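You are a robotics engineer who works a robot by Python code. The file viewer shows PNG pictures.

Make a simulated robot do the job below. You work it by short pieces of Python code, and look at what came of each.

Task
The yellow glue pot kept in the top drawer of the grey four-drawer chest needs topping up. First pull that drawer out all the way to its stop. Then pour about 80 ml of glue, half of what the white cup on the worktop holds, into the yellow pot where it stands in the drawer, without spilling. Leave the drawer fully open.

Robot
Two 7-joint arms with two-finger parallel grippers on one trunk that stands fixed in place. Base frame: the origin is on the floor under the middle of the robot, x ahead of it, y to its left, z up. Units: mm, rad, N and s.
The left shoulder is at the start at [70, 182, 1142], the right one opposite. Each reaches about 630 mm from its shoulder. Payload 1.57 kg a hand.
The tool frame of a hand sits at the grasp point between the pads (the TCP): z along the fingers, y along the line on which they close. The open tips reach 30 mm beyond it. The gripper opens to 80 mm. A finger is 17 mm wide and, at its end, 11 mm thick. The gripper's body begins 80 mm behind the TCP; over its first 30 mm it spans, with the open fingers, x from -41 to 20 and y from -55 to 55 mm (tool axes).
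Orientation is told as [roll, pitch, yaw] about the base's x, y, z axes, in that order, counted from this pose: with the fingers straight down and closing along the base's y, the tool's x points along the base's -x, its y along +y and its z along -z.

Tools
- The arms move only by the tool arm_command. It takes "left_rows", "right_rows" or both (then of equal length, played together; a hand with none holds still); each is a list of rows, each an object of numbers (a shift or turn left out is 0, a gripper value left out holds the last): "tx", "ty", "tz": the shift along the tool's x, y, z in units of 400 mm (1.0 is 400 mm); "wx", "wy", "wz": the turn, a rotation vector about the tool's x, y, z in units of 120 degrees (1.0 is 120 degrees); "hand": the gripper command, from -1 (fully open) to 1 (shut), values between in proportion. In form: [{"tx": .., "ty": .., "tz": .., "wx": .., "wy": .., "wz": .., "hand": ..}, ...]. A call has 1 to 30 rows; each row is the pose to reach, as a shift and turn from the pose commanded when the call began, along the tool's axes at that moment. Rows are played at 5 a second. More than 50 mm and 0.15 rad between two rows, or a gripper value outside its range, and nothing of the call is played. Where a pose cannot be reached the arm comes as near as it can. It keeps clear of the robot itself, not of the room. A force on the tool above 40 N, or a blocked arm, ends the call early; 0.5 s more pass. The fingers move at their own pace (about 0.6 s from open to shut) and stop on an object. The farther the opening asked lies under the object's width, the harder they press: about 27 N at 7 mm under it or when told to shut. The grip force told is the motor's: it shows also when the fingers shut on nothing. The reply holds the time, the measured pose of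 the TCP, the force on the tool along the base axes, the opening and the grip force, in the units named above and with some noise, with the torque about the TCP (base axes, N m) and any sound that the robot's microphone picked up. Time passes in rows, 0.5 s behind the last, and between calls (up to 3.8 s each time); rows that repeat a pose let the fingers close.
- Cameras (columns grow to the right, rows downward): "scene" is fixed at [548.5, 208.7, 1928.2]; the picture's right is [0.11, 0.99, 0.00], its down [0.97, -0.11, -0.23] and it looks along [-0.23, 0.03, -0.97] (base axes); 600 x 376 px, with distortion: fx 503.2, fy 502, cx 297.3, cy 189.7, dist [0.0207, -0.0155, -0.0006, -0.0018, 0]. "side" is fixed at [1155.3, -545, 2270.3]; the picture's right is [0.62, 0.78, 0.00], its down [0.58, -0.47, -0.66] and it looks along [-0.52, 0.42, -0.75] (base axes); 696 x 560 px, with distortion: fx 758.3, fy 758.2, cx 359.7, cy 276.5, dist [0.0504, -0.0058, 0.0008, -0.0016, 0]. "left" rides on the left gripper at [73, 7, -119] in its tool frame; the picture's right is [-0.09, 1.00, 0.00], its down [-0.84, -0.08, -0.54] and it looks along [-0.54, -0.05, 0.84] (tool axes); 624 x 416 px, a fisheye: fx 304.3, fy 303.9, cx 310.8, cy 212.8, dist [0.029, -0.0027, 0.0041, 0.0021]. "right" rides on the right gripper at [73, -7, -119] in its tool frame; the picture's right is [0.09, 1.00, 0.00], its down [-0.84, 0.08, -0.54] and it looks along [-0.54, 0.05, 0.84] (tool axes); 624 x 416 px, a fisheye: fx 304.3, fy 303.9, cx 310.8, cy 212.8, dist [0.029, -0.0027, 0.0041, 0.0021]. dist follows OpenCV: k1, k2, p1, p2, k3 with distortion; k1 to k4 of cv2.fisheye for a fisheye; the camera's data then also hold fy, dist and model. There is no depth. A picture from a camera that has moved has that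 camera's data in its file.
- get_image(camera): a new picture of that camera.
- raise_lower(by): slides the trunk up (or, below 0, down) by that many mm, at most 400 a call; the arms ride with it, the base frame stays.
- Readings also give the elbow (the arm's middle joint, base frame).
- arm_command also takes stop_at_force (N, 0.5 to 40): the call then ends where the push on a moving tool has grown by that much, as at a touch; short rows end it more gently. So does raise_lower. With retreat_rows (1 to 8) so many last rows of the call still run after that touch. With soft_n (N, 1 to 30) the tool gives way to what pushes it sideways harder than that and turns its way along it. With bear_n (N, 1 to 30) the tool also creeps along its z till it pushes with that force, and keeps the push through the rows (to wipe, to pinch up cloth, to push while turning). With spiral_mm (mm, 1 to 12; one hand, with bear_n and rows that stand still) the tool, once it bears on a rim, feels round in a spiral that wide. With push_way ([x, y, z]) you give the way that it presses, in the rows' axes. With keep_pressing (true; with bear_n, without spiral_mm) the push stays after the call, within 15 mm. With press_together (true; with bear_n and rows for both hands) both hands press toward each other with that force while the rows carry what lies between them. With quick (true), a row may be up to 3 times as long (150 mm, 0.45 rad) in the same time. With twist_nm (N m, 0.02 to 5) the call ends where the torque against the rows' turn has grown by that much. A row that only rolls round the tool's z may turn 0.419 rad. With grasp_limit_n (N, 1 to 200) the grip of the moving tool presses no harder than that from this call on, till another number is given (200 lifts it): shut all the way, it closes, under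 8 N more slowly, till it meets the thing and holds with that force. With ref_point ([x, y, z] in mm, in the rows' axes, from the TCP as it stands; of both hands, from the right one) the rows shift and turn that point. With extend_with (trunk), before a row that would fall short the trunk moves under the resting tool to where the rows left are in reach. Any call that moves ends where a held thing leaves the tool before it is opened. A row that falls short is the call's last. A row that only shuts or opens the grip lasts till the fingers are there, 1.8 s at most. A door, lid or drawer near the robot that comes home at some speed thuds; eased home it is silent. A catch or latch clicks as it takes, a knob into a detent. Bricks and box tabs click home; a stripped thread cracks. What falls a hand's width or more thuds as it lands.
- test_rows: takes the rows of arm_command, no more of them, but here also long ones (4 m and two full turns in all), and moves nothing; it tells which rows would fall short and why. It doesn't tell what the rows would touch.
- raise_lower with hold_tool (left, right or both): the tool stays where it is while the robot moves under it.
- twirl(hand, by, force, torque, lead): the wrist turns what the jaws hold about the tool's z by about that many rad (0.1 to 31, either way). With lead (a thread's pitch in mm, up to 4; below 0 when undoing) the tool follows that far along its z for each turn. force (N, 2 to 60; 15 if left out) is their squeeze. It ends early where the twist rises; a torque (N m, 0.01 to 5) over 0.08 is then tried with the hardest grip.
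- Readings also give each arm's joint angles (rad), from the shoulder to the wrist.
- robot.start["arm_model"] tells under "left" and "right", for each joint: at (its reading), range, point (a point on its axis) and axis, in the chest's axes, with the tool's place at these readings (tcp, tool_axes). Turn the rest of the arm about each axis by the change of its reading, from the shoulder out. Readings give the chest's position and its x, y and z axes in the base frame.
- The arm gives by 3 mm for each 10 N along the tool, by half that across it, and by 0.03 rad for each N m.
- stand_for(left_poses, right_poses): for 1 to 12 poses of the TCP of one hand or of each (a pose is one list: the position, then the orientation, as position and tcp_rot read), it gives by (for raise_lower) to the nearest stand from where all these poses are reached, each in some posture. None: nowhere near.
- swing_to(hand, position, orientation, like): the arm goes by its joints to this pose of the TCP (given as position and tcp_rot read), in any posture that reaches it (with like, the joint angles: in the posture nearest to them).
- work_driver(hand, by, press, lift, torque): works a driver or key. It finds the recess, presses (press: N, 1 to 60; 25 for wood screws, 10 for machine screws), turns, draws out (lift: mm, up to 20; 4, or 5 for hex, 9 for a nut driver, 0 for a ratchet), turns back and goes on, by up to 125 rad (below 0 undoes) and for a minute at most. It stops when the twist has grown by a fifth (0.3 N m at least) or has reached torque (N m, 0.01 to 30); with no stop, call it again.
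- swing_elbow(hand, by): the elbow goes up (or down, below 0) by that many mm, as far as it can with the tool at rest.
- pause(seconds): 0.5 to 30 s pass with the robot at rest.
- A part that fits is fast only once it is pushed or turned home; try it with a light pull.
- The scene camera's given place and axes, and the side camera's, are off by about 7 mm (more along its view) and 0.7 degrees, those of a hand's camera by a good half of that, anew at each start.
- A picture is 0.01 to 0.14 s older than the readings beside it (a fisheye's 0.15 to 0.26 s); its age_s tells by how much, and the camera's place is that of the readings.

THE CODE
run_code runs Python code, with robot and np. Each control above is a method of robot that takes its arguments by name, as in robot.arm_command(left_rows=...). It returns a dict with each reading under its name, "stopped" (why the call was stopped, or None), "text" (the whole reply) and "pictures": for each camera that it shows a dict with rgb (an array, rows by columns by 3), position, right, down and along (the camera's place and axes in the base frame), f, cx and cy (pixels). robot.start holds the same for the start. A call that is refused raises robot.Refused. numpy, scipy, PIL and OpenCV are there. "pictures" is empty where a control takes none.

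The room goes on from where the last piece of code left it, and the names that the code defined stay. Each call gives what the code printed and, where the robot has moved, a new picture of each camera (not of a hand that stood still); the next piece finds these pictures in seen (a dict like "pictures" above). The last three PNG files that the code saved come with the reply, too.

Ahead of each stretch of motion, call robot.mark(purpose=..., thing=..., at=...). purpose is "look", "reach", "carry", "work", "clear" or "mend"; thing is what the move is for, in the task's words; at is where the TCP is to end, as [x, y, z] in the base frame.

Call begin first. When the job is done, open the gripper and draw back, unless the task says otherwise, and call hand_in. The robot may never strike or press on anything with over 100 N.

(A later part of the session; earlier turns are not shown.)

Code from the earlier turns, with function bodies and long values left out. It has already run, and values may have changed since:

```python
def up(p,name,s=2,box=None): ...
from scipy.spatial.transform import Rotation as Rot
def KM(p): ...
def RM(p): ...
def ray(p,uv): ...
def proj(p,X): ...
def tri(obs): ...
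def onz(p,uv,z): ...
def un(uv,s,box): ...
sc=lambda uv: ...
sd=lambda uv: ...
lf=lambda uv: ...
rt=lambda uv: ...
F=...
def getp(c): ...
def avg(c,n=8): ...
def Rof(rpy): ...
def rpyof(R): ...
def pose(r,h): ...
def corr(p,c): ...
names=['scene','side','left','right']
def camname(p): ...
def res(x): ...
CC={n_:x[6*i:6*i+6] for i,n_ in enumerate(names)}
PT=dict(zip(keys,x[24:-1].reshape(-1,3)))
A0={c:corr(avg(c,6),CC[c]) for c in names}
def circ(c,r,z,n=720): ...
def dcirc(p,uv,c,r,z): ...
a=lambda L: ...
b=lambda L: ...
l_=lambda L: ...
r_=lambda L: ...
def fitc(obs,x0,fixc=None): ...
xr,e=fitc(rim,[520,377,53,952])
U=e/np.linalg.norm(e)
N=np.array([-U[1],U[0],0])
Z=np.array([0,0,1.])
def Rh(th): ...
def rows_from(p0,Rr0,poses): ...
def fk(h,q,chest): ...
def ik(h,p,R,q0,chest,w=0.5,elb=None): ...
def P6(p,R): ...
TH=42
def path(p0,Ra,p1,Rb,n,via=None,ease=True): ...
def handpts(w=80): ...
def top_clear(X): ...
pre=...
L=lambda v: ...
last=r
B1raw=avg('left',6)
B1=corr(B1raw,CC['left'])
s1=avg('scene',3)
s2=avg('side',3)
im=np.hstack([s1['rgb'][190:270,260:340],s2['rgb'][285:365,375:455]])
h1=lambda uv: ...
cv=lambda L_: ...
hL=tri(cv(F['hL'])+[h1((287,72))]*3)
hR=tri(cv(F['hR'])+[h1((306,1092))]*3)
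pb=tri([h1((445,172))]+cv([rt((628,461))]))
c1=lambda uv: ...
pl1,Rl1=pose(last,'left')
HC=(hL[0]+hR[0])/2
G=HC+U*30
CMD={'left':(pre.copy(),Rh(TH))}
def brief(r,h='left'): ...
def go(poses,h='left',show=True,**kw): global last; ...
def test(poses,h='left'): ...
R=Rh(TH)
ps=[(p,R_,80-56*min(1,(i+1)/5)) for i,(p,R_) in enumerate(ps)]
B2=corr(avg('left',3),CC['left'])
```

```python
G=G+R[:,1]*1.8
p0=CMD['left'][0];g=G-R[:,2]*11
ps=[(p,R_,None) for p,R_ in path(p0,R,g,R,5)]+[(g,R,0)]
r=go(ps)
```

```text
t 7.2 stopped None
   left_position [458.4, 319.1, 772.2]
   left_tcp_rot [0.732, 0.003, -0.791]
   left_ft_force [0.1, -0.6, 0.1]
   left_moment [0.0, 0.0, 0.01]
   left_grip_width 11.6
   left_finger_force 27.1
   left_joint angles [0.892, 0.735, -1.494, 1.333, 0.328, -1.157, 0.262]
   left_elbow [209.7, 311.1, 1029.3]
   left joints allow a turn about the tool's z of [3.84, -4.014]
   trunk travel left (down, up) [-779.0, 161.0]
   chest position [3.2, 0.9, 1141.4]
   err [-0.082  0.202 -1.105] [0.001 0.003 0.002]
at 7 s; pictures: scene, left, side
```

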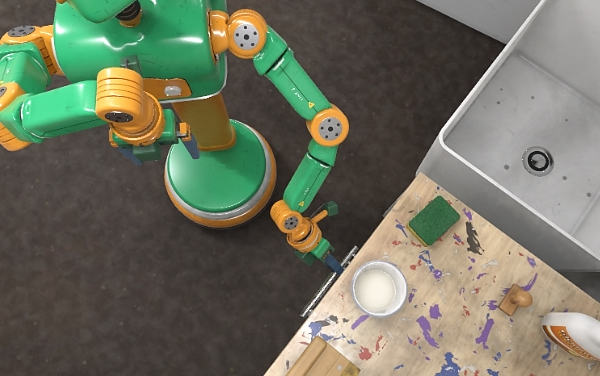

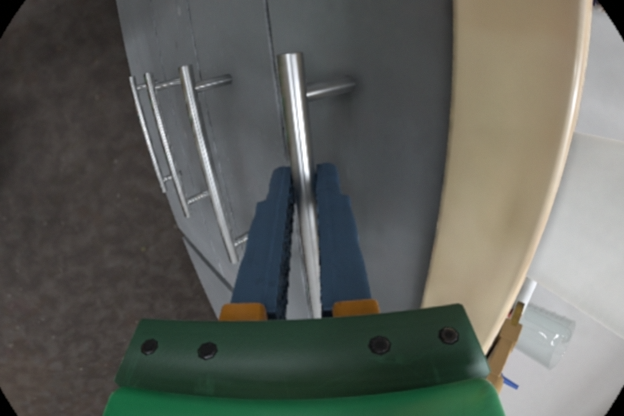

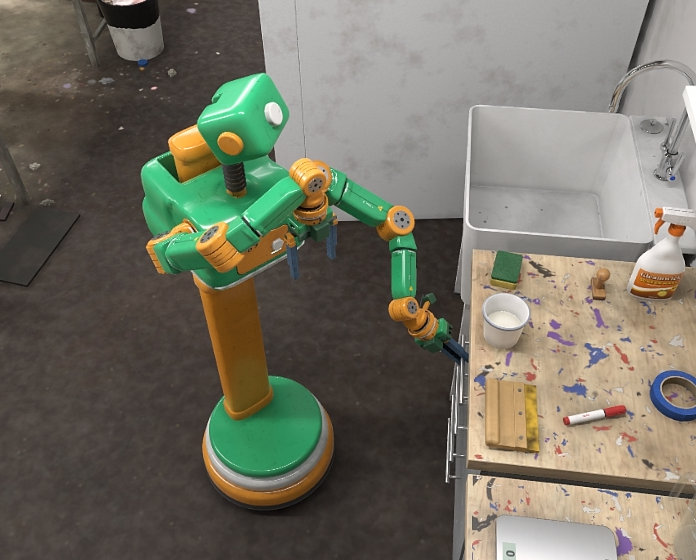

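```python
robot.mark(purpose='work',thing='top drawer',at=L(g+N*330))
r=go(path(g,R,g+N*180,R,22))
f=np.array(r['left_ft_force']);print(f@N,f@U,f[2])
rr=getp('right');up(rr,'a.png',2)
```

```text
t 12.0 stopped None
   left_position [331.9, 191.9, 772.9]
   left_tcp_rot [0.737, 0.0, -0.791]
   left_ft_force [7.7, -1.1, -0.8]
   left_moment [-0.02, -0.22, 0.0]
   left_grip_width 11.6
   left_finger_force 27.2
   left_joint angles [0.672, 0.578, -1.611, 1.909, 0.084, -1.824, 0.649]
   left_elbow [191.7, 283.4, 986.7]
   left joints allow a turn about the tool's z of [4.363, -3.491]
   trunk travel left (down, up) [-779.0, 161.0]
   chest position [5.7, 0.5, 1142.2]
   err [ 1.603 -0.63  -0.405] [ 0.003 -0.003  0.002]
-4.711207088608851 -6.189065177249445 -0.8
at 12 s; pictures: scene, left, side, a.png
```

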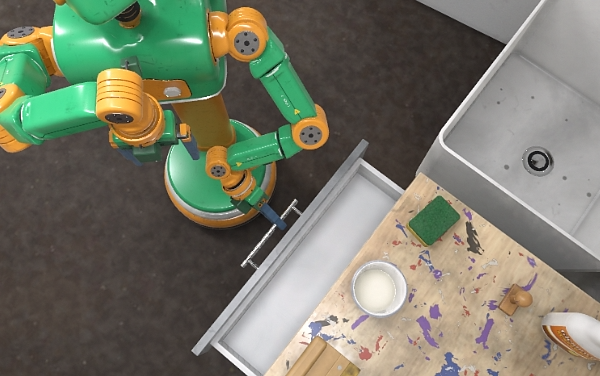

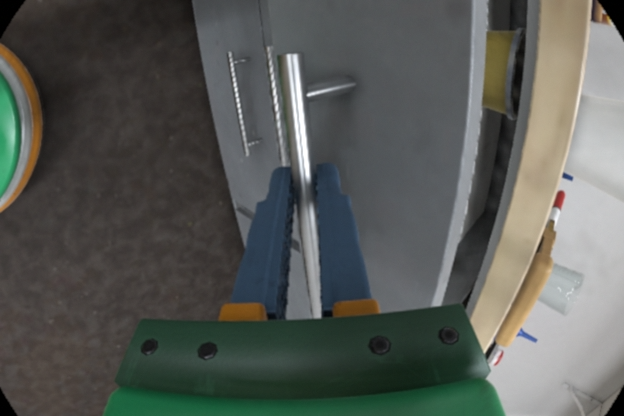

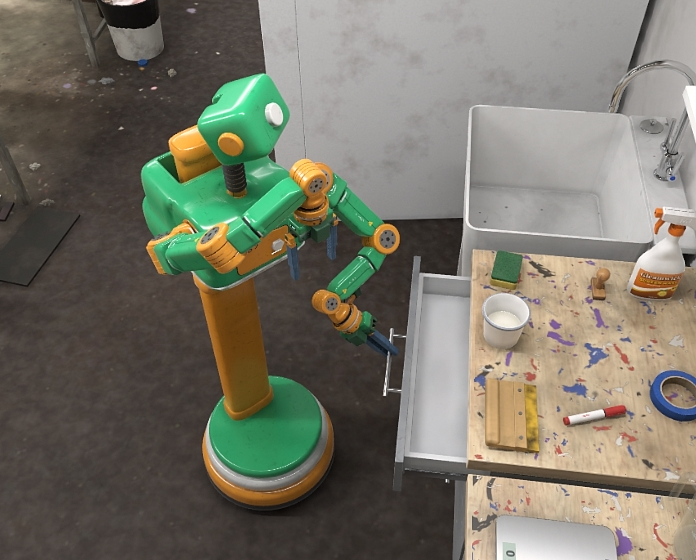

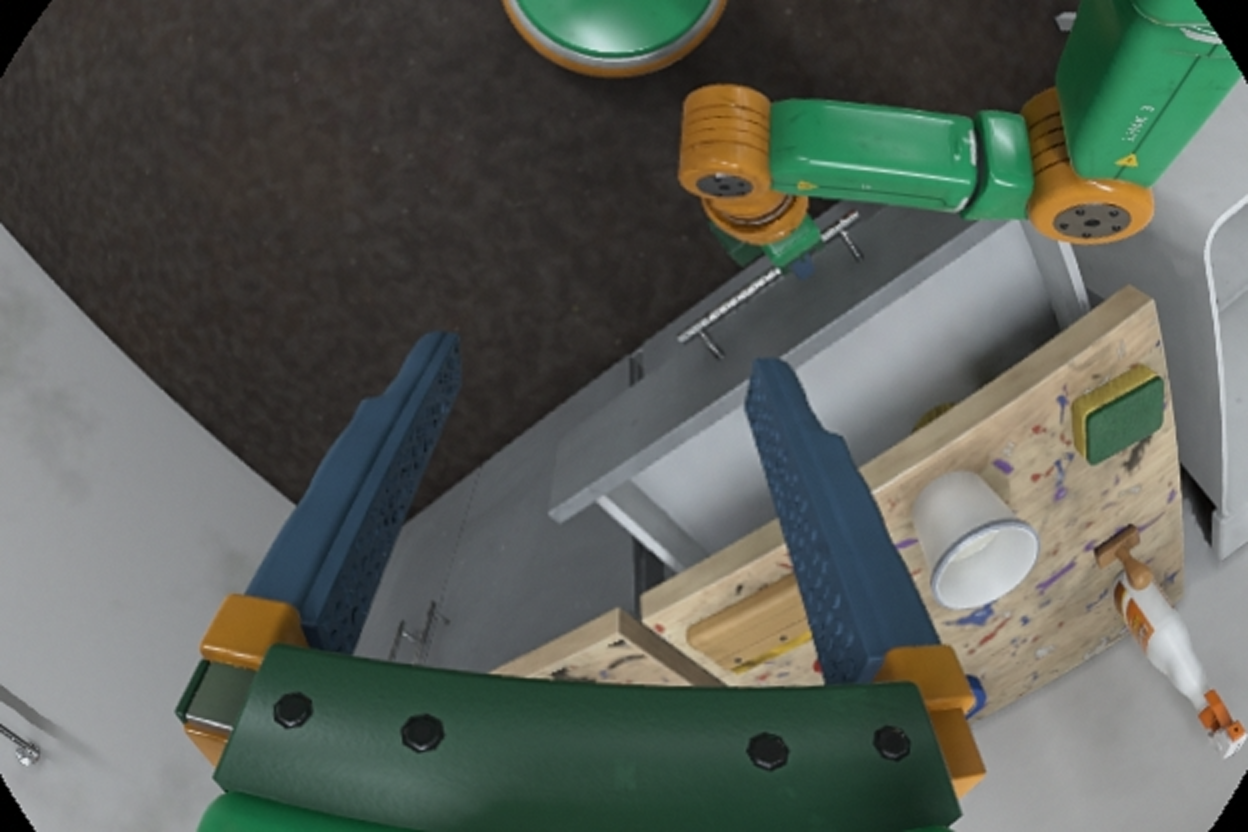

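```python
N2=N-U*0.009;N2/=np.linalg.norm(N2)
def pullpose(s):
    t=TH+(20-TH)*np.clip((s-180)/160,0,1); return (G+N2*s-Rh(t)[:,2]*11,Rh(t))
ps=[pullpose(s) for s in np.linspace(190,450,27)]
print(test(ps))
robot.mark(purpose='work',thing='top drawer',at=L(pullpose(400)[0]))
r=go(ps,stop_at_force=13)
f=np.array(r['left_ft_force']);print(f@N,f@U,f[2]);p,R_=pose(r,'left');print('travel',(p+R_[:,2]*11-G)@N2)
rr=getp('right');up(rr,'a.png',2)
```

```text
every row is in reach
resync [3.261 4.066 1.733]
t 23.6 stopped stopped in row 27 (left hand): the force on the tool changed by as much as was asked; the commanded pose now lies on the row's line, as far along as the tool got
   left_position [146.7, 6.7, 777.2]
   left_tcp_rot [0.368, 0.0, -0.786]
   left_ft_force [5.6, 5.0, 4.7]
   left_moment [0.18, -0.11, 0.07]
   left_grip_width 11.9
   left_finger_force 26.8
   left_joint angles [0.675, -0.169, -1.988, 1.864, 0.611, -2.032, 1.377]
   left_elbow [195.0, 121.0, 970.7]
   left joints allow a turn about the tool's z of [1.92, -1.571]
   trunk travel left (down, up) [-780.0, 160.0]
   chest position [3.8, 2.2, 1141.9]
   stopped in row 27 (left hand) the force on the tool changed by as much as was asked; the commanded pose now lies on the row's line, as far along as the tool got
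   err [3.261 4.066 1.733] [ 0.013 -0.013  0.007]
-7.498169611395458 -0.37074584117112064 4.7
travel 444.6226065309454
at 24 s; pictures: scene, left, side, a.png
```

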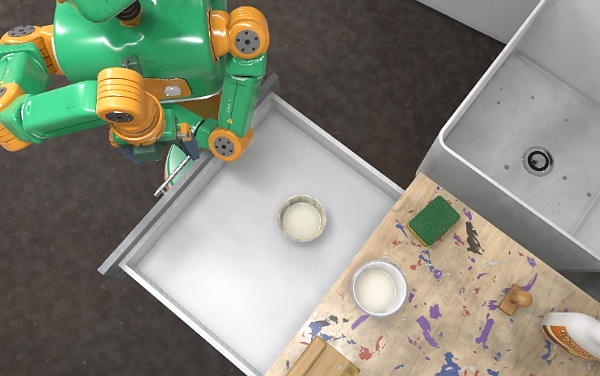

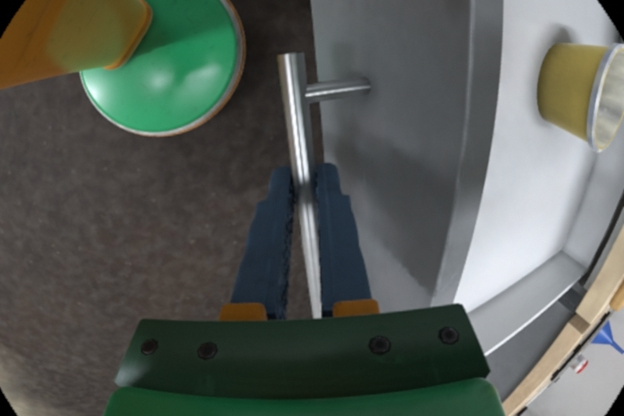

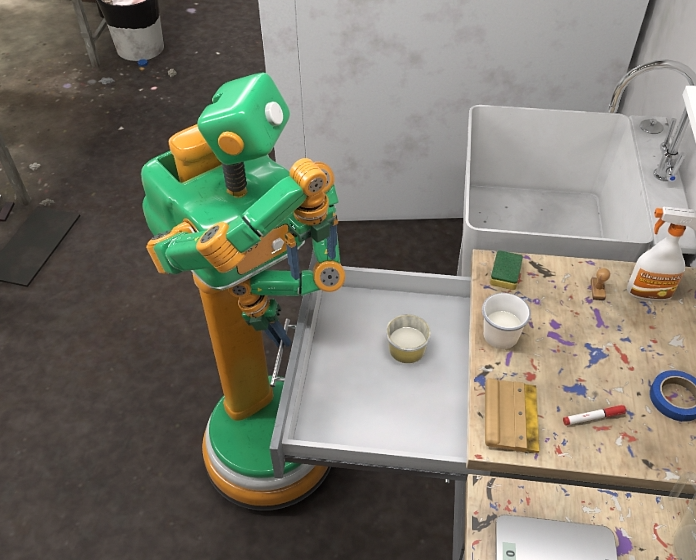

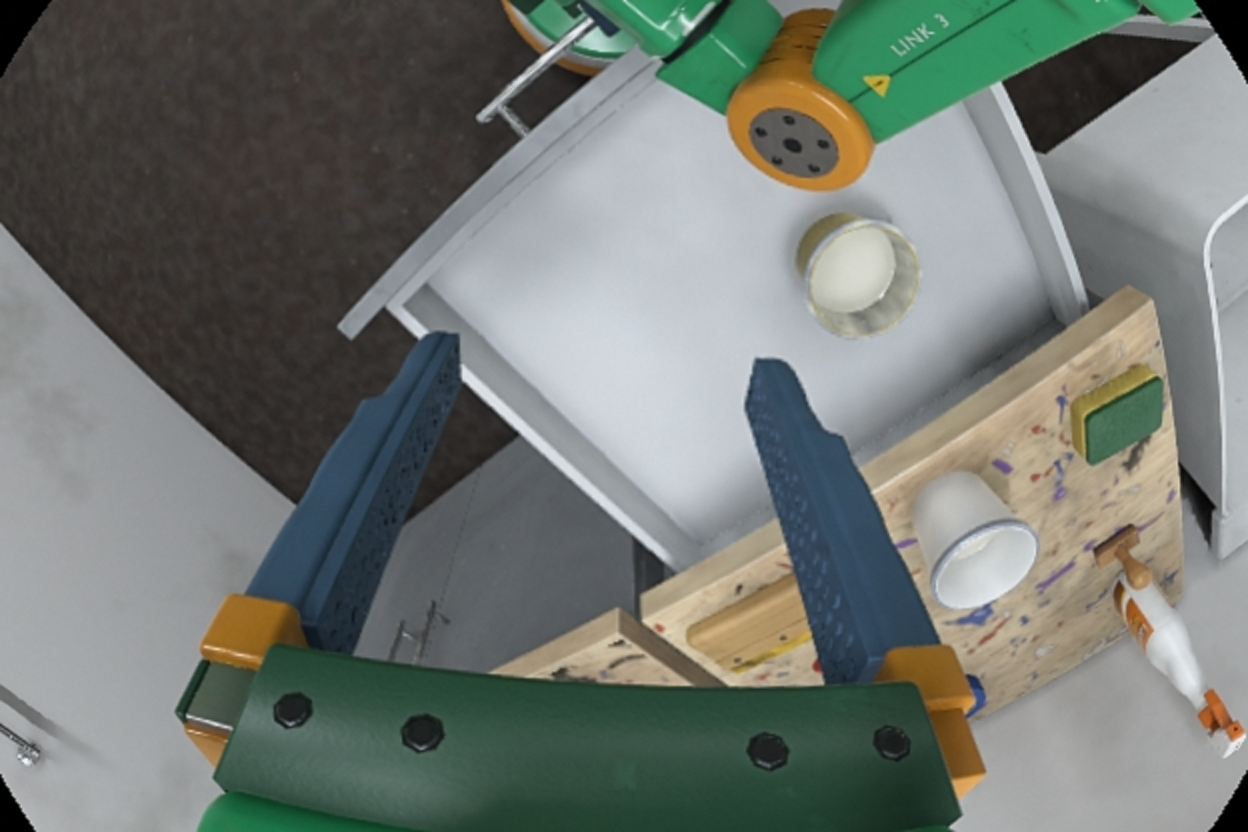

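```python
A1={c:corr(avg(c,6),CC[c]) for c in names}
print('floor corner front-right',tri([(A1['right'],(426/2,283/2)),(A1['scene'],(137,266))]))
for z in(715,725,735): print(z,[ (round(onz(A1['right'],u,z)@N),round(onz(A1['right'],u,z)@U)) for u in((700/2,545/2),(1058/2,322/2),(426/2,283/2))])
p,R_=CMD['left']
print(test([(p+N2*s,R_) for s in(3,6,10,15,20,30)]))
up(A1['scene'],'a.png',14,(266,182,340,256))
up(A1['side'],'b.png',14,(372,302,446,376))
up(A1['right'],'c.png',12,(385,95,475,185))
```

```text
floor corner front-right (array([ 399.181, -136.716,  740.835]), [[0.0, -0.0], [-0.0, 0.0]])
715 [(-649, -384), (-657, 141), (-189, -390)]
725 [(-641, -380), (-648, 136), (-189, -385)]
735 [(-632, -375), (-639, 131), (-188, -381)]
left hand would fall short: row 5, 6 (row 5: the arm would meet the robot's body; short by 5.0 mm and 0.0 rad; no clear posture reaches the last pose from here; it does with the tool turned by [-0.192, 0.192, 0.0] rad about the base axes; with extend_with the robot looks for a place from which the rows are in reach)
at 24 s; pictures: scene, side, a.png, b.png, c.png
```

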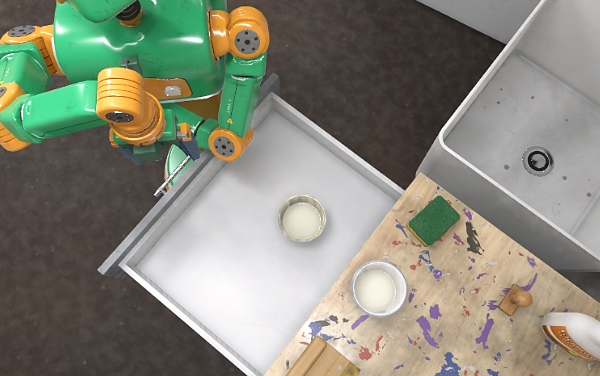

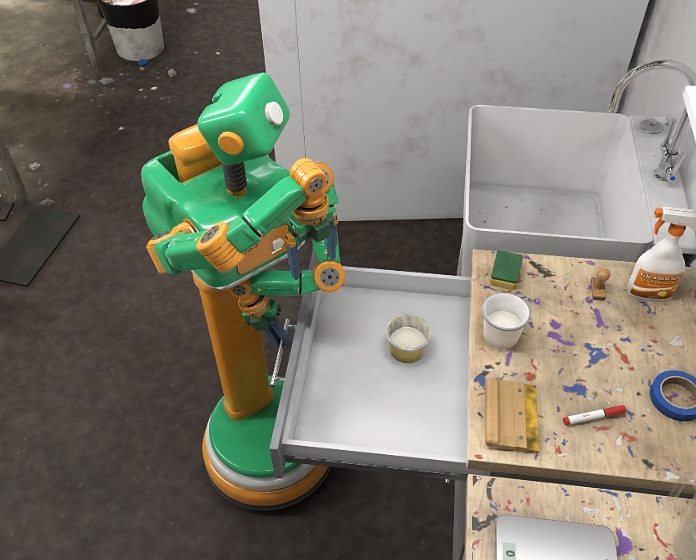

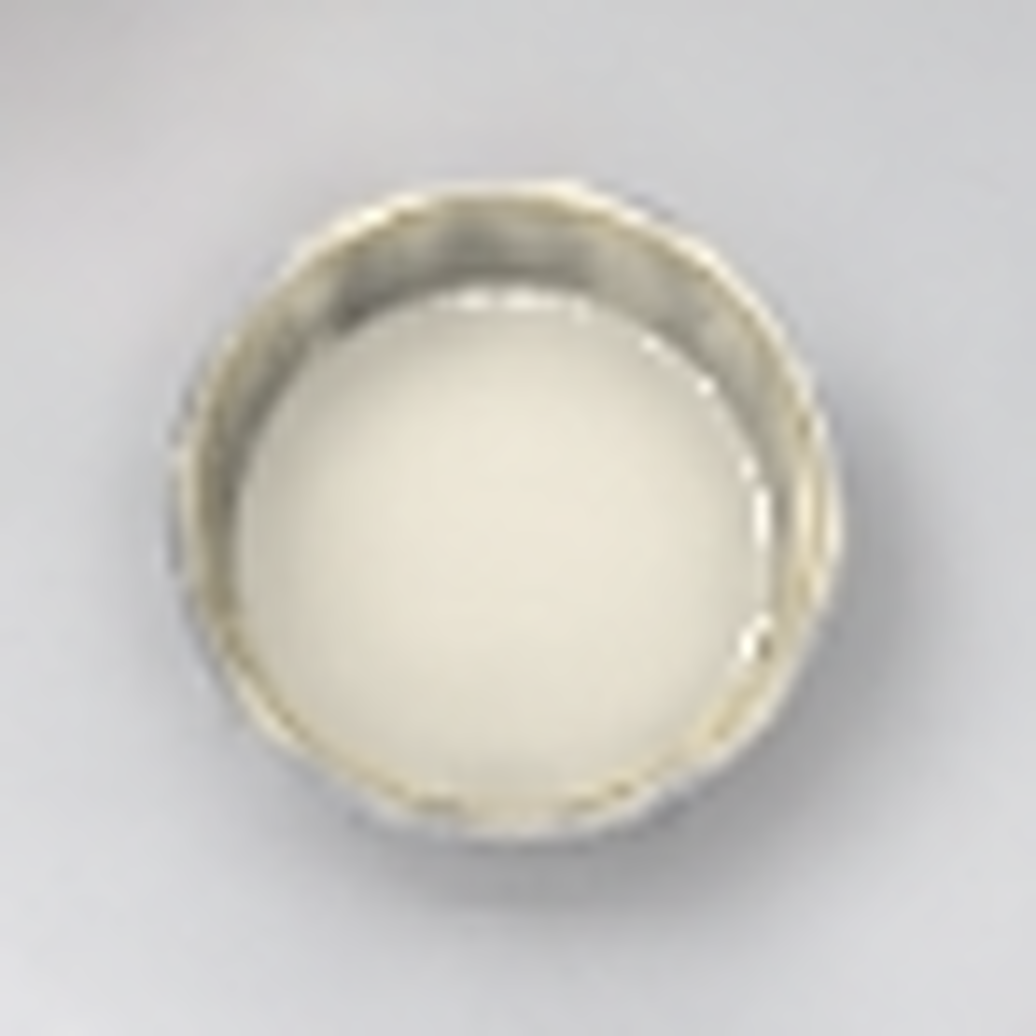

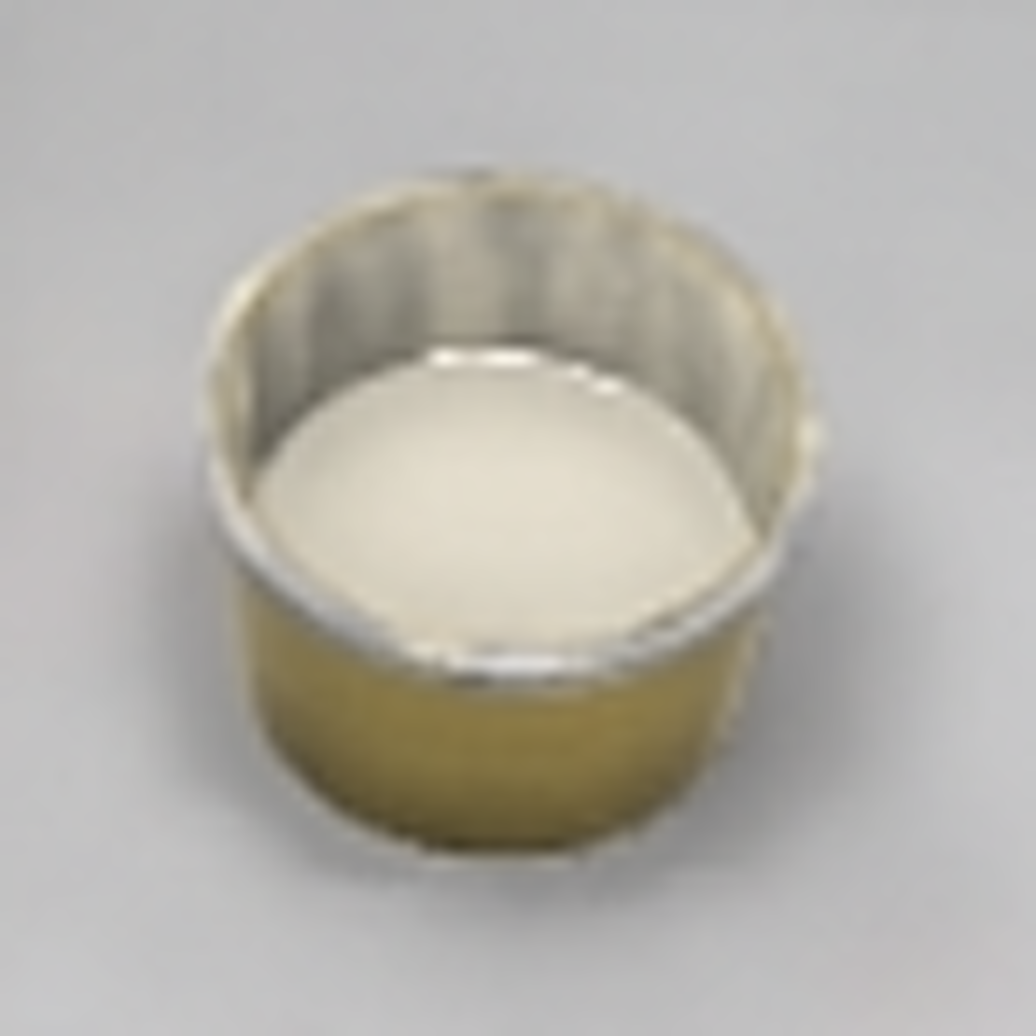

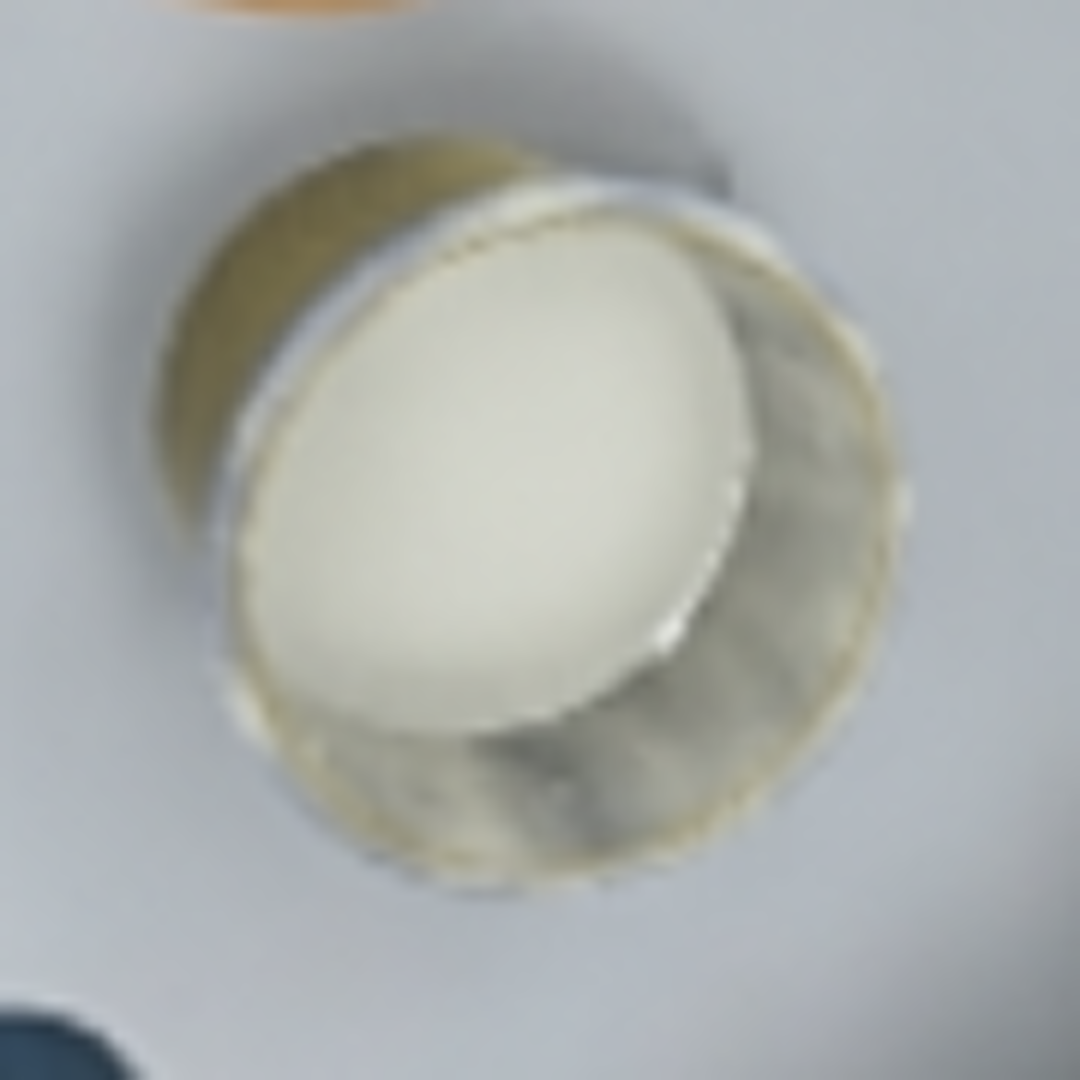

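```python
a=lambda L_:[(A1['scene'],un(u,14,(266,182))) for u in L_]
b=lambda L_:[(A1['side'],un(u,14,(372,302))) for u in L_]
r_=lambda L_:[(A1['right'],un(u,12,(385,95))) for u in L_]
prim=a([(500,200),(200,500),(820,520),(520,815),(290,280),(735,290),(285,720),(730,725)])+b([(510,195),(228,400),(795,430),(520,645),(300,265),(730,280),(330,580),(700,600)])+r_([(600,212),(235,580),(890,500),(520,868),(340,345),(800,300),(300,770),(780,760)])
pliq=a([(510,283),(238,540),(773,540),(320,352),(700,362)])+b([(500,345),(255,490),(755,535),(340,390),(670,415)])+r_([(700,265),(752,440),(680,635),(470,732),(300,690)])
xp,e=fitc(prim,[330,250,50,790]);print('pot rim inner',xp,e)
xl,e=fitc(pliq,[330,250,45,760]);print('pot liq',xl,e)
print(fitc(pliq,[330,250,45,760],xp[:2]))
pbot=b([(500,857),(320,800),(680,790)])+r_([(400,137),(250,210),(160,390)])
print(fitc(pbot,[330,250,45,730],xp[:2]))
p,R_=CMD['left']
robot.mark(purpose='work',thing='top drawer',at=L(p))
r=go([(p+N2*s,R_) for s in(2,4,6,8,10)],stop_at_force=11)
f=np.array(r['left_ft_force']);print(f@N,f@U,f[2]);p,R_=pose(r,'left');print('travel',(p+R_[:,2]*11-G)@N2)
s1=avg('scene',4);up(np.hstack([A1['scene']['rgb'][170:290,90:210],s1['rgb'][170:290,90:210]]),'a.png',5)
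```

```text
pot rim inner [339.687 254.827  50.242 799.123] [ 0.4  0.4 -0.4  0.5  1.7  0.7  0.7  0.  -1.2 -0.8 -0.8 -0.5 -1.4 -0.5 -1.7  0.4  1.   0.8  1.2 -0.5 -1.1  0.2  0.6  0.2]
pot liq [339.153 254.879  45.242 759.525] [-0.5  0.  -0.9  0.3 -0.3  0.6 -0.3  0.3 -0.5 -1.6  1.4  0.4  1.3 -0.6  0.3]
(array([ 330.   , 6316.319,   45.34 ,  759.631]), array([-0.1, -0.1, -1. ,  0.6, -0.1,  0.9, -0. , -0. , -0.1, -1.6,  1.7,  0.4,  0.9, -1.3, -0.3]))
(array([  330.   , -2271.294,    44.99 ,   729.849]), array([-0.1,  0.7, -1. ,  0.9,  0.4, -0.8]))
resync [7.058 7.184 0.   ]
t 25.0 stopped stopped in row 5 (left hand): the force on the tool changed by as much as was asked; the commanded pose now lies on the row's line, as far along as the tool got
   left_position [146.7, 6.8, 777.2]
   left_tcp_rot [0.366, -0.001, -0.789]
   left_ft_force [3.9, 4.7, 4.1]
   left_moment [0.19, -0.25, 0.02]
   left_grip_width 11.9
   left_finger_force 27.9
   left_joint angles [0.721, -0.185, -2.018, 1.871, 0.66, -2.0, 1.422]
   left_elbow [204.7, 120.7, 974.6]
   left joints allow a turn about the tool's z of [1.745, -1.571]
   trunk travel left (down, up) [-780.0, 160.0]
   chest position [3.4, 2.2, 1141.7]
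   stopped in row 5 (left hand) the force on the tool changed by as much as was asked; the commanded pose now lies on the row's line, as far along as the tool got
   err [7.058 7.184 0.   ] [-0.002  0.001 -0.003]
-6.076925067733447 0.6090826882721506 4.1
travel 444.5724022087158
at 25 s; pictures: scene, side, a.png
```

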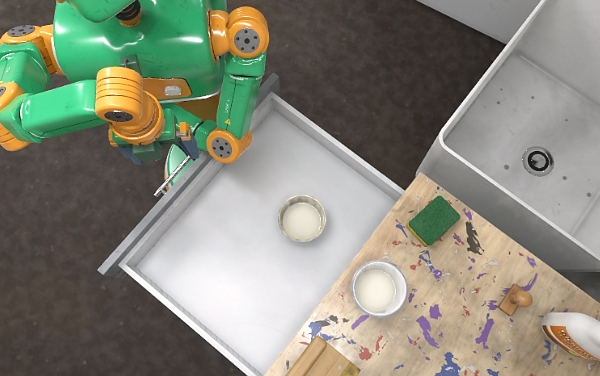

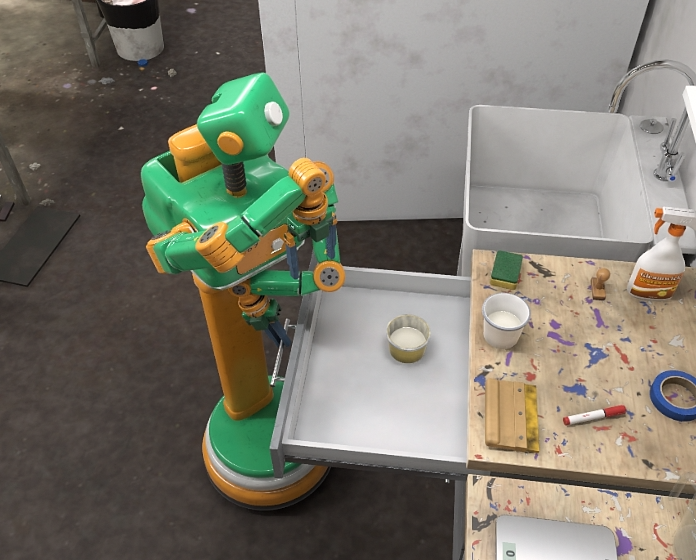

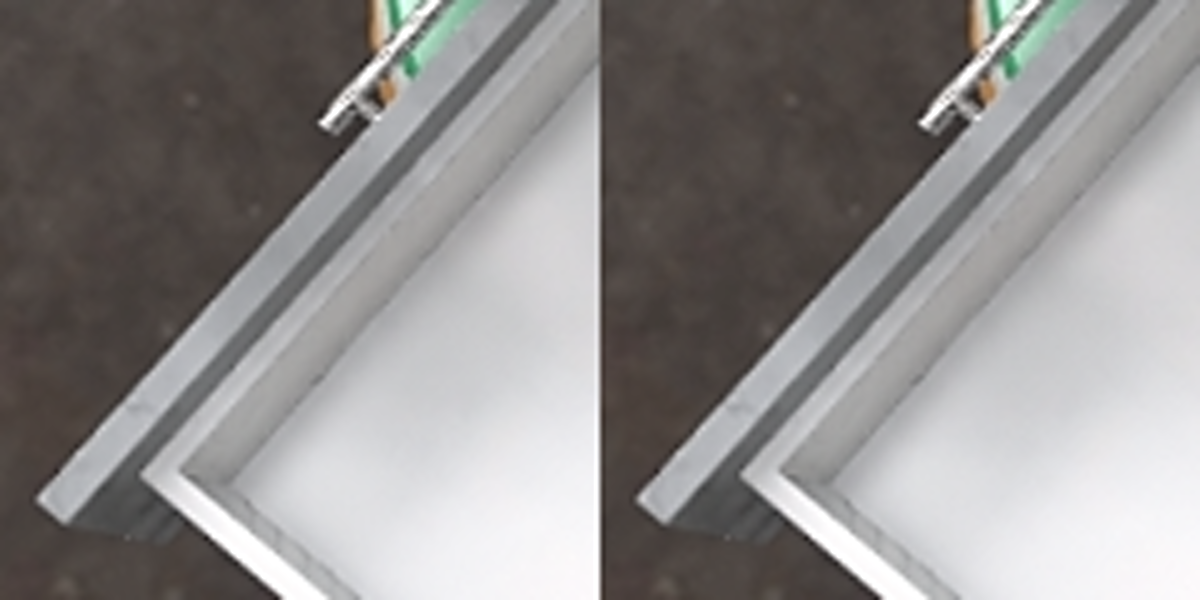

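```python
CUP=np.array([519.8,376.9,870.]);HCUP=88.5;TAP=np.radians(6.1)
POT=np.array([339.5,254.8,799.])
def azv(a): a=np.radians(a);return np.array([np.cos(a),np.sin(a),0])
def rv(ax,deg): return Rot.from_rotvec(np.array(ax)/np.linalg.norm(ax)*np.radians(deg)).as_matrix()
def cupgrasp(az,al,depth=36):
    o=azv(az);y=-o*np.cos(TAP)+Z*np.sin(TAP);z=-Z*np.cos(TAP)-o*np.sin(TAP);x=np.cross(y,z)
    a=np.radians(al);z2=z*np.cos(a)-x*np.sin(a);R=np.c_[np.cross(y,z2),y,z2]
    mid=CUP+Z*HCUP+o*47.5+z*depth/2       # middle of the contact patch
    return mid+z2*(depth/2/np.cos(a)-30),R
# volume that stays at a tilt
def vol(th,rb=37.3,rt_=46.3,H=84.5,head=0):
    th=np.radians(th);z=np.linspace(0,H,800);r=rb+(rt_-rb)*z/H
    x0=rt_-((H-z)*np.cos(th)+head)/np.sin(th);c=np.clip(x0/r,-1,1)
    return np.trapezoid(r*r*(np.arccos(c)-c*np.sqrt(1-c*c)),z)/1000
print([(t,round(vol(t))) for t in range(44,72,2)], 'held',np.pi*32.5*(37.3**2+37.3*40.8+40.8**2)/3000)
def pourpose(pg,Rg,az,psi,tilt,lip):
    lip0=CUP+Z*HCUP-azv(az)*48
    M=rv(np.cross(Z,azv(psi)),tilt)@rv(Z,psi-(az-180))
    return lip+M@(pg-lip0),M@Rg
qn=np.array(last['left_joint angles'])
for dz in(90,):
 for az,al in((245,18),(250,22)):
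  pg,Rg=cupgrasp(az,al);c2=np.array(last['chest position'])+Z*dz
  q,er,pts=ik('left',pg,Rg,np.array([1.4,0.7,-1.7,0.7,1.5,-1.1,0.]),c2);print('az',az,al,pg,round(er,1),q,pts[3].round(),pts[5].round(),np.linalg.norm(pts[5]-pts[1]))
  q,er,pts=ik('left',pg-Rg[:,2]*60,Rg,q,c2);print('  pre',round(er,1),q)
  for psi in(70,100,135):
    qq=q
    for t in(0,25,50,70):
        p_,R_=pourpose(pg,Rg,az,psi,t,POT+Z*(100 if t==0 else 40)-azv(psi)*12)
        qq,er,pts=ik('left',p_,R_,qq,c2);print('   ',psi,t,round(er,1),qq,pts[3].round(),pts[5].round())
p,R_=CMD['left']
print(test([(p-R_[:,2]*s,R_) for s in(5,10,15,20,25,30,40,50)]))
```

```text
[(44, 206), (46, 190), (48, 174), (50, 158), (52, 143), (54, 128), (56, 114), (58, 101), (60, 89), (62, 78), (64, 67), (66, 57), (68, 47), (70, 38)] held 155.79945985309055
az 245 18 [496.96  336.016 951.074] 0.0 [ 1.354  0.822 -1.599  0.847  1.622 -1.005 -0.442] [ 233.  327. 1196.] [ 429.  344. 1150.] 401.2885787052817
  pre 0.0 [ 1.505  1.001 -1.592  1.148  1.563 -1.156 -0.304]
    70 0 0.0 [ 0.879  0.959 -1.611  2.287  0.533 -1.336  1.105] [ 182.  348. 1140.] [ 232.  158. 1090.]
    70 25 0.0 [ 0.837  1.185 -1.567  2.006  1.115 -0.657  0.586] [ 148.  376. 1164.] [ 263.  244. 1061.]
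    70 50 0.0 [ 0.555  1.218 -1.136  1.59   2.202 -0.888 -0.422] [ 129.  380. 1157.] [ 296.  334. 1051.]
    70 70 0.0 [ 0.571  0.987 -1.023  0.938  2.484 -1.455 -0.712] [ 155.  354. 1124.] [ 319.  398. 1013.]
    100 0 0.0 [ 0.986  0.684 -1.551  1.955  0.696 -1.503  1.502] [ 225.  303. 1132.] [ 294.  117. 1090.]
    100 25 0.0 [ 0.829  1.025 -1.509  1.971  0.716 -0.813  1.412] [ 170.  357. 1144.] [ 279.  207. 1061.]
    100 50 0.0 [ 0.38   1.273 -1.059  1.849  1.815 -0.358  0.307] [ 112.  385. 1160.] [ 262.  302. 1051.]
    100 70 0.0 [-0.133  1.079 -0.383  1.495  2.486 -0.822 -0.451] [  78.  371. 1120.] [ 250.  369. 1013.]
    135 0 0.0 [ 1.158  0.488 -1.599  1.423  0.949 -1.476  1.806] [ 258.  265. 1150.] [ 382.  116. 1090.]
    135 25 0.0 [ 0.941  0.842 -1.544  1.783  0.604 -1.038  2.052] [ 203.  330. 1138.] [ 317.  181. 1061.]
    135 50 0.0 [ 0.589  1.203 -1.353  2.015  0.054 -0.555  2.47 ] [ 131.  378. 1153.] [ 249.  249. 1051.]
    135 70 0.0 [-0.466  0.983 -0.235  1.913 -0.14  -0.018  2.314] [  35.  361. 1111.] [ 201.  297. 1013.]
az 250 22 [500.125 334.438 950.362] 0.0 [ 1.342  0.882 -1.616  0.968  1.581 -0.91  -0.284] [ 223.  336. 1196.] [ 419.  342. 1144.] 392.6575844611777
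  pre 0.0 [ 1.487  1.071 -1.601  1.276  1.515 -1.066 -0.149]
    70 0 0.0 [ 0.837  0.996 -1.634  2.322  0.404 -1.293  1.145] [ 173.  353. 1139.] [ 218.  163. 1084.]
    70 25 0.0 [ 0.854  1.217 -1.651  2.04   0.967 -0.547  0.706] [ 143.  379. 1168.] [ 249.  247. 1056.]
    70 50 0.0 [ 0.49   1.259 -1.125  1.642  2.263 -0.782 -0.485] [ 121.  384. 1161.] [ 281.  336. 1047.]
    70 70 0.0 [ 0.496  1.046 -1.009  1.037  2.56  -1.355 -0.738] [ 142.  362. 1128.] [ 304.  398. 1011.]
    100 0 0.0 [ 0.955  0.691 -1.571  2.004  0.584 -1.516  1.552] [ 221.  304. 1127.] [ 280.  115. 1084.]
    100 25 0.0 [ 0.796  1.032 -1.53   2.015  0.535 -0.814  1.55 ] [ 166.  358. 1141.] [ 265.  203. 1056.]
    100 50 0.0 [ 0.461  1.305 -1.221  1.904  1.654 -0.197  0.474] [ 113.  387. 1166.] [ 248.  296. 1047.]
    100 70 0.0 [-0.269  1.019 -0.231  1.567  2.409 -0.76  -0.424] [  61.  366. 1112.] [ 237.  361. 1011.]
    135 0 0.0 [ 1.139  0.475 -1.612  1.464  0.863 -1.509  1.869] [ 257.  262. 1146.] [ 371.  106. 1084.]
    135 25 0.0 [ 0.927  0.815 -1.568  1.807  0.489 -1.101  2.147] [ 204.  326. 1133.] [ 308.  169. 1056.]
    135 50 0.0 [ 0.617  1.173 -1.425  2.045 -0.091 -0.674  2.6  ] [ 135.  375. 1149.] [ 242.  236. 1047.]
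    135 70 0.0 [-0.492  0.911 -0.218  1.953 -0.421 -0.104  2.523] [  26.  352. 1101.] [ 194.  283. 1011.]
left hand would fall short: row 6, 7, 8 (row 6: the arm would meet the robot's body; short by 3.0 mm and 0.0 rad; the last pose is in reach with the trunk moved by 100.0 mm; with extend_with the robot looks for a place from which the rows are in reach)
at 25 s; pictures: scene, side
```

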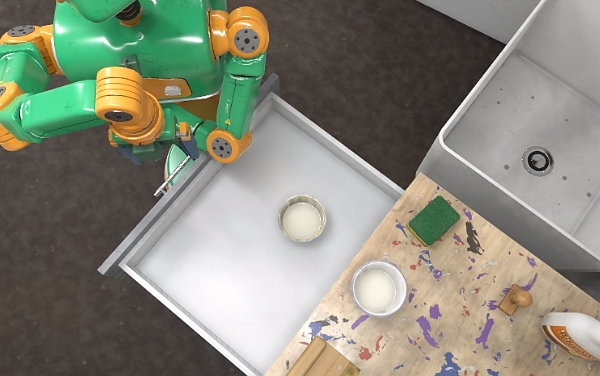

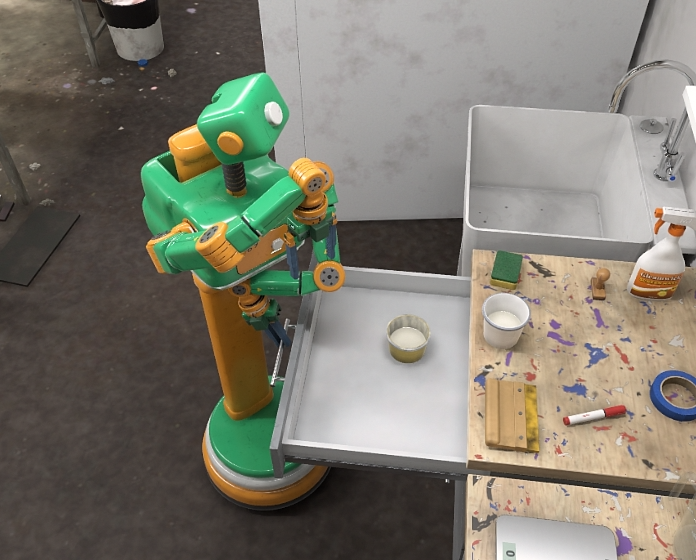

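```python
p,R_=CMD['left']
robot.mark(purpose='clear',thing='top drawer handle',at=L(p-R_[:,2]*25+Z*90))
r=go([(p,R_,25)]+[(p-R_[:,2]*s,R_,25) for s in(6,17,25)])
assert not r['stopped']
r=robot.raise_lower(by=90);last=r;brief(r);CMD['left']=pose(r,'left')
```

```text
t 28.4 stopped None
   left_position [140.9, -1.4, 799.9]
   left_tcp_rot [0.349, -0.001, -0.789]
   left_ft_force [0.0, -0.2, -0.6]
   left_moment [0.0, 0.0, 0.01]
   left_grip_width 24.6
   left_finger_force 0.0
   left_joint angles [0.815, -0.257, -2.012, 1.934, 0.812, -2.014, 1.531]
   left_elbow [214.4, 107.4, 994.3]
   left joints allow a turn about the tool's z of [1.047, -1.396]
   trunk travel left (down, up) [-779.0, 161.0]
   chest position [1.8, -1.3, 1141.9]
   err [ 0.566 -1.913 -0.644] [-0.012  0.012 -0.   ]
t 29.4 stopped the arm was blocked (arm near the robot's body); the commanded pose is now the measured one
   left_position [140.9, -1.1, 815.7]
   left_tcp_rot [0.349, -0.001, -0.789]
   left_ft_force [0.3, 0.2, 0.4]
   left_moment [0.03, -0.01, 0.0]
   left_grip_width 24.6
   left_finger_force 0.1
   left_joint angles [0.819, -0.257, -2.009, 1.939, 0.817, -2.018, 1.534]
   left_elbow [215.4, 108.3, 1006.9]
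   trunk travel left (down, up) [-793.0, 147.0]
   chest position [2.0, 0.3, 1154.8]
   stops so far 1
at 29 s; pictures: scene, right, left, side
```

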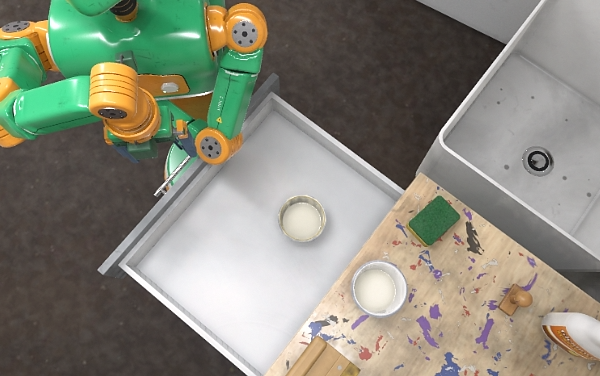

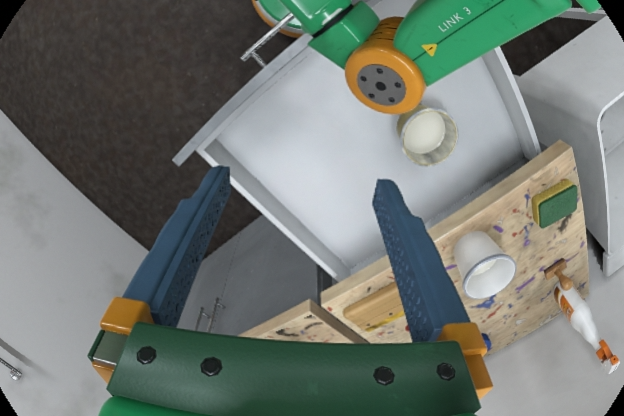

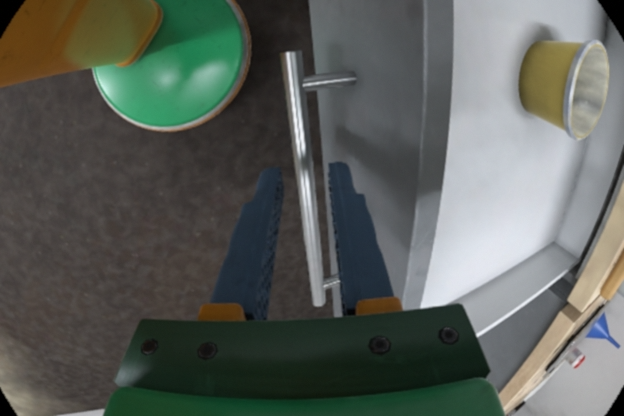

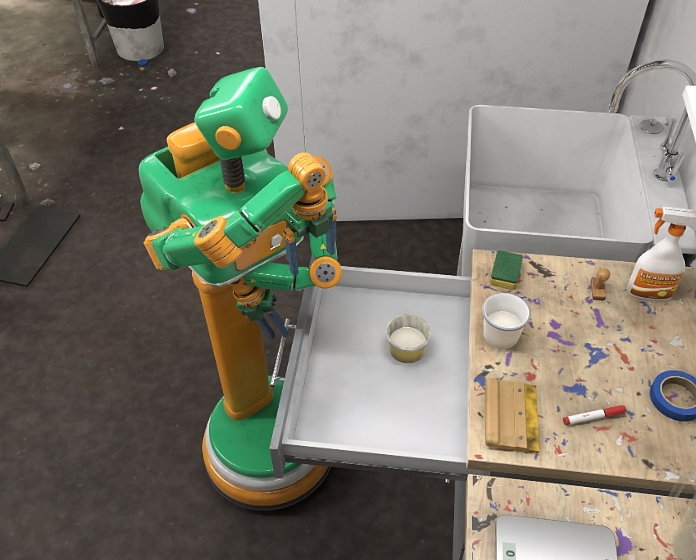

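```python
robot.mark(purpose='clear',thing='top drawer handle',at=L(CMD['left'][0]))
r=robot.raise_lower(by=85,hold_tool='left');last=r;brief(r);CMD['left']=pose(r,'left');print(r['right_position'])
```

```text
t 31.1 stopped None
   left_position [140.2, -0.1, 813.8]
   left_tcp_rot [0.351, 0.001, -0.789]
   left_ft_force [-0.3, -0.7, -0.2]
   left_moment [0.01, -0.02, -0.04]
   left_grip_width 24.6
   left_finger_force 0.1
   left_joint angles [0.723, -0.251, -2.194, 1.637, 0.677, -1.737, 1.456]
   left_elbow [196.2, 108.4, 1062.0]
   left hand out of reach, approached as far as the arm can row 1
   trunk travel left (down, up) [-866.0, 74.0]
   chest position [2.5, -0.6, 1227.7]
   stops so far 1
[276.9, 32.8, 1245.2]
at 31 s; pictures: scene, right, side
```

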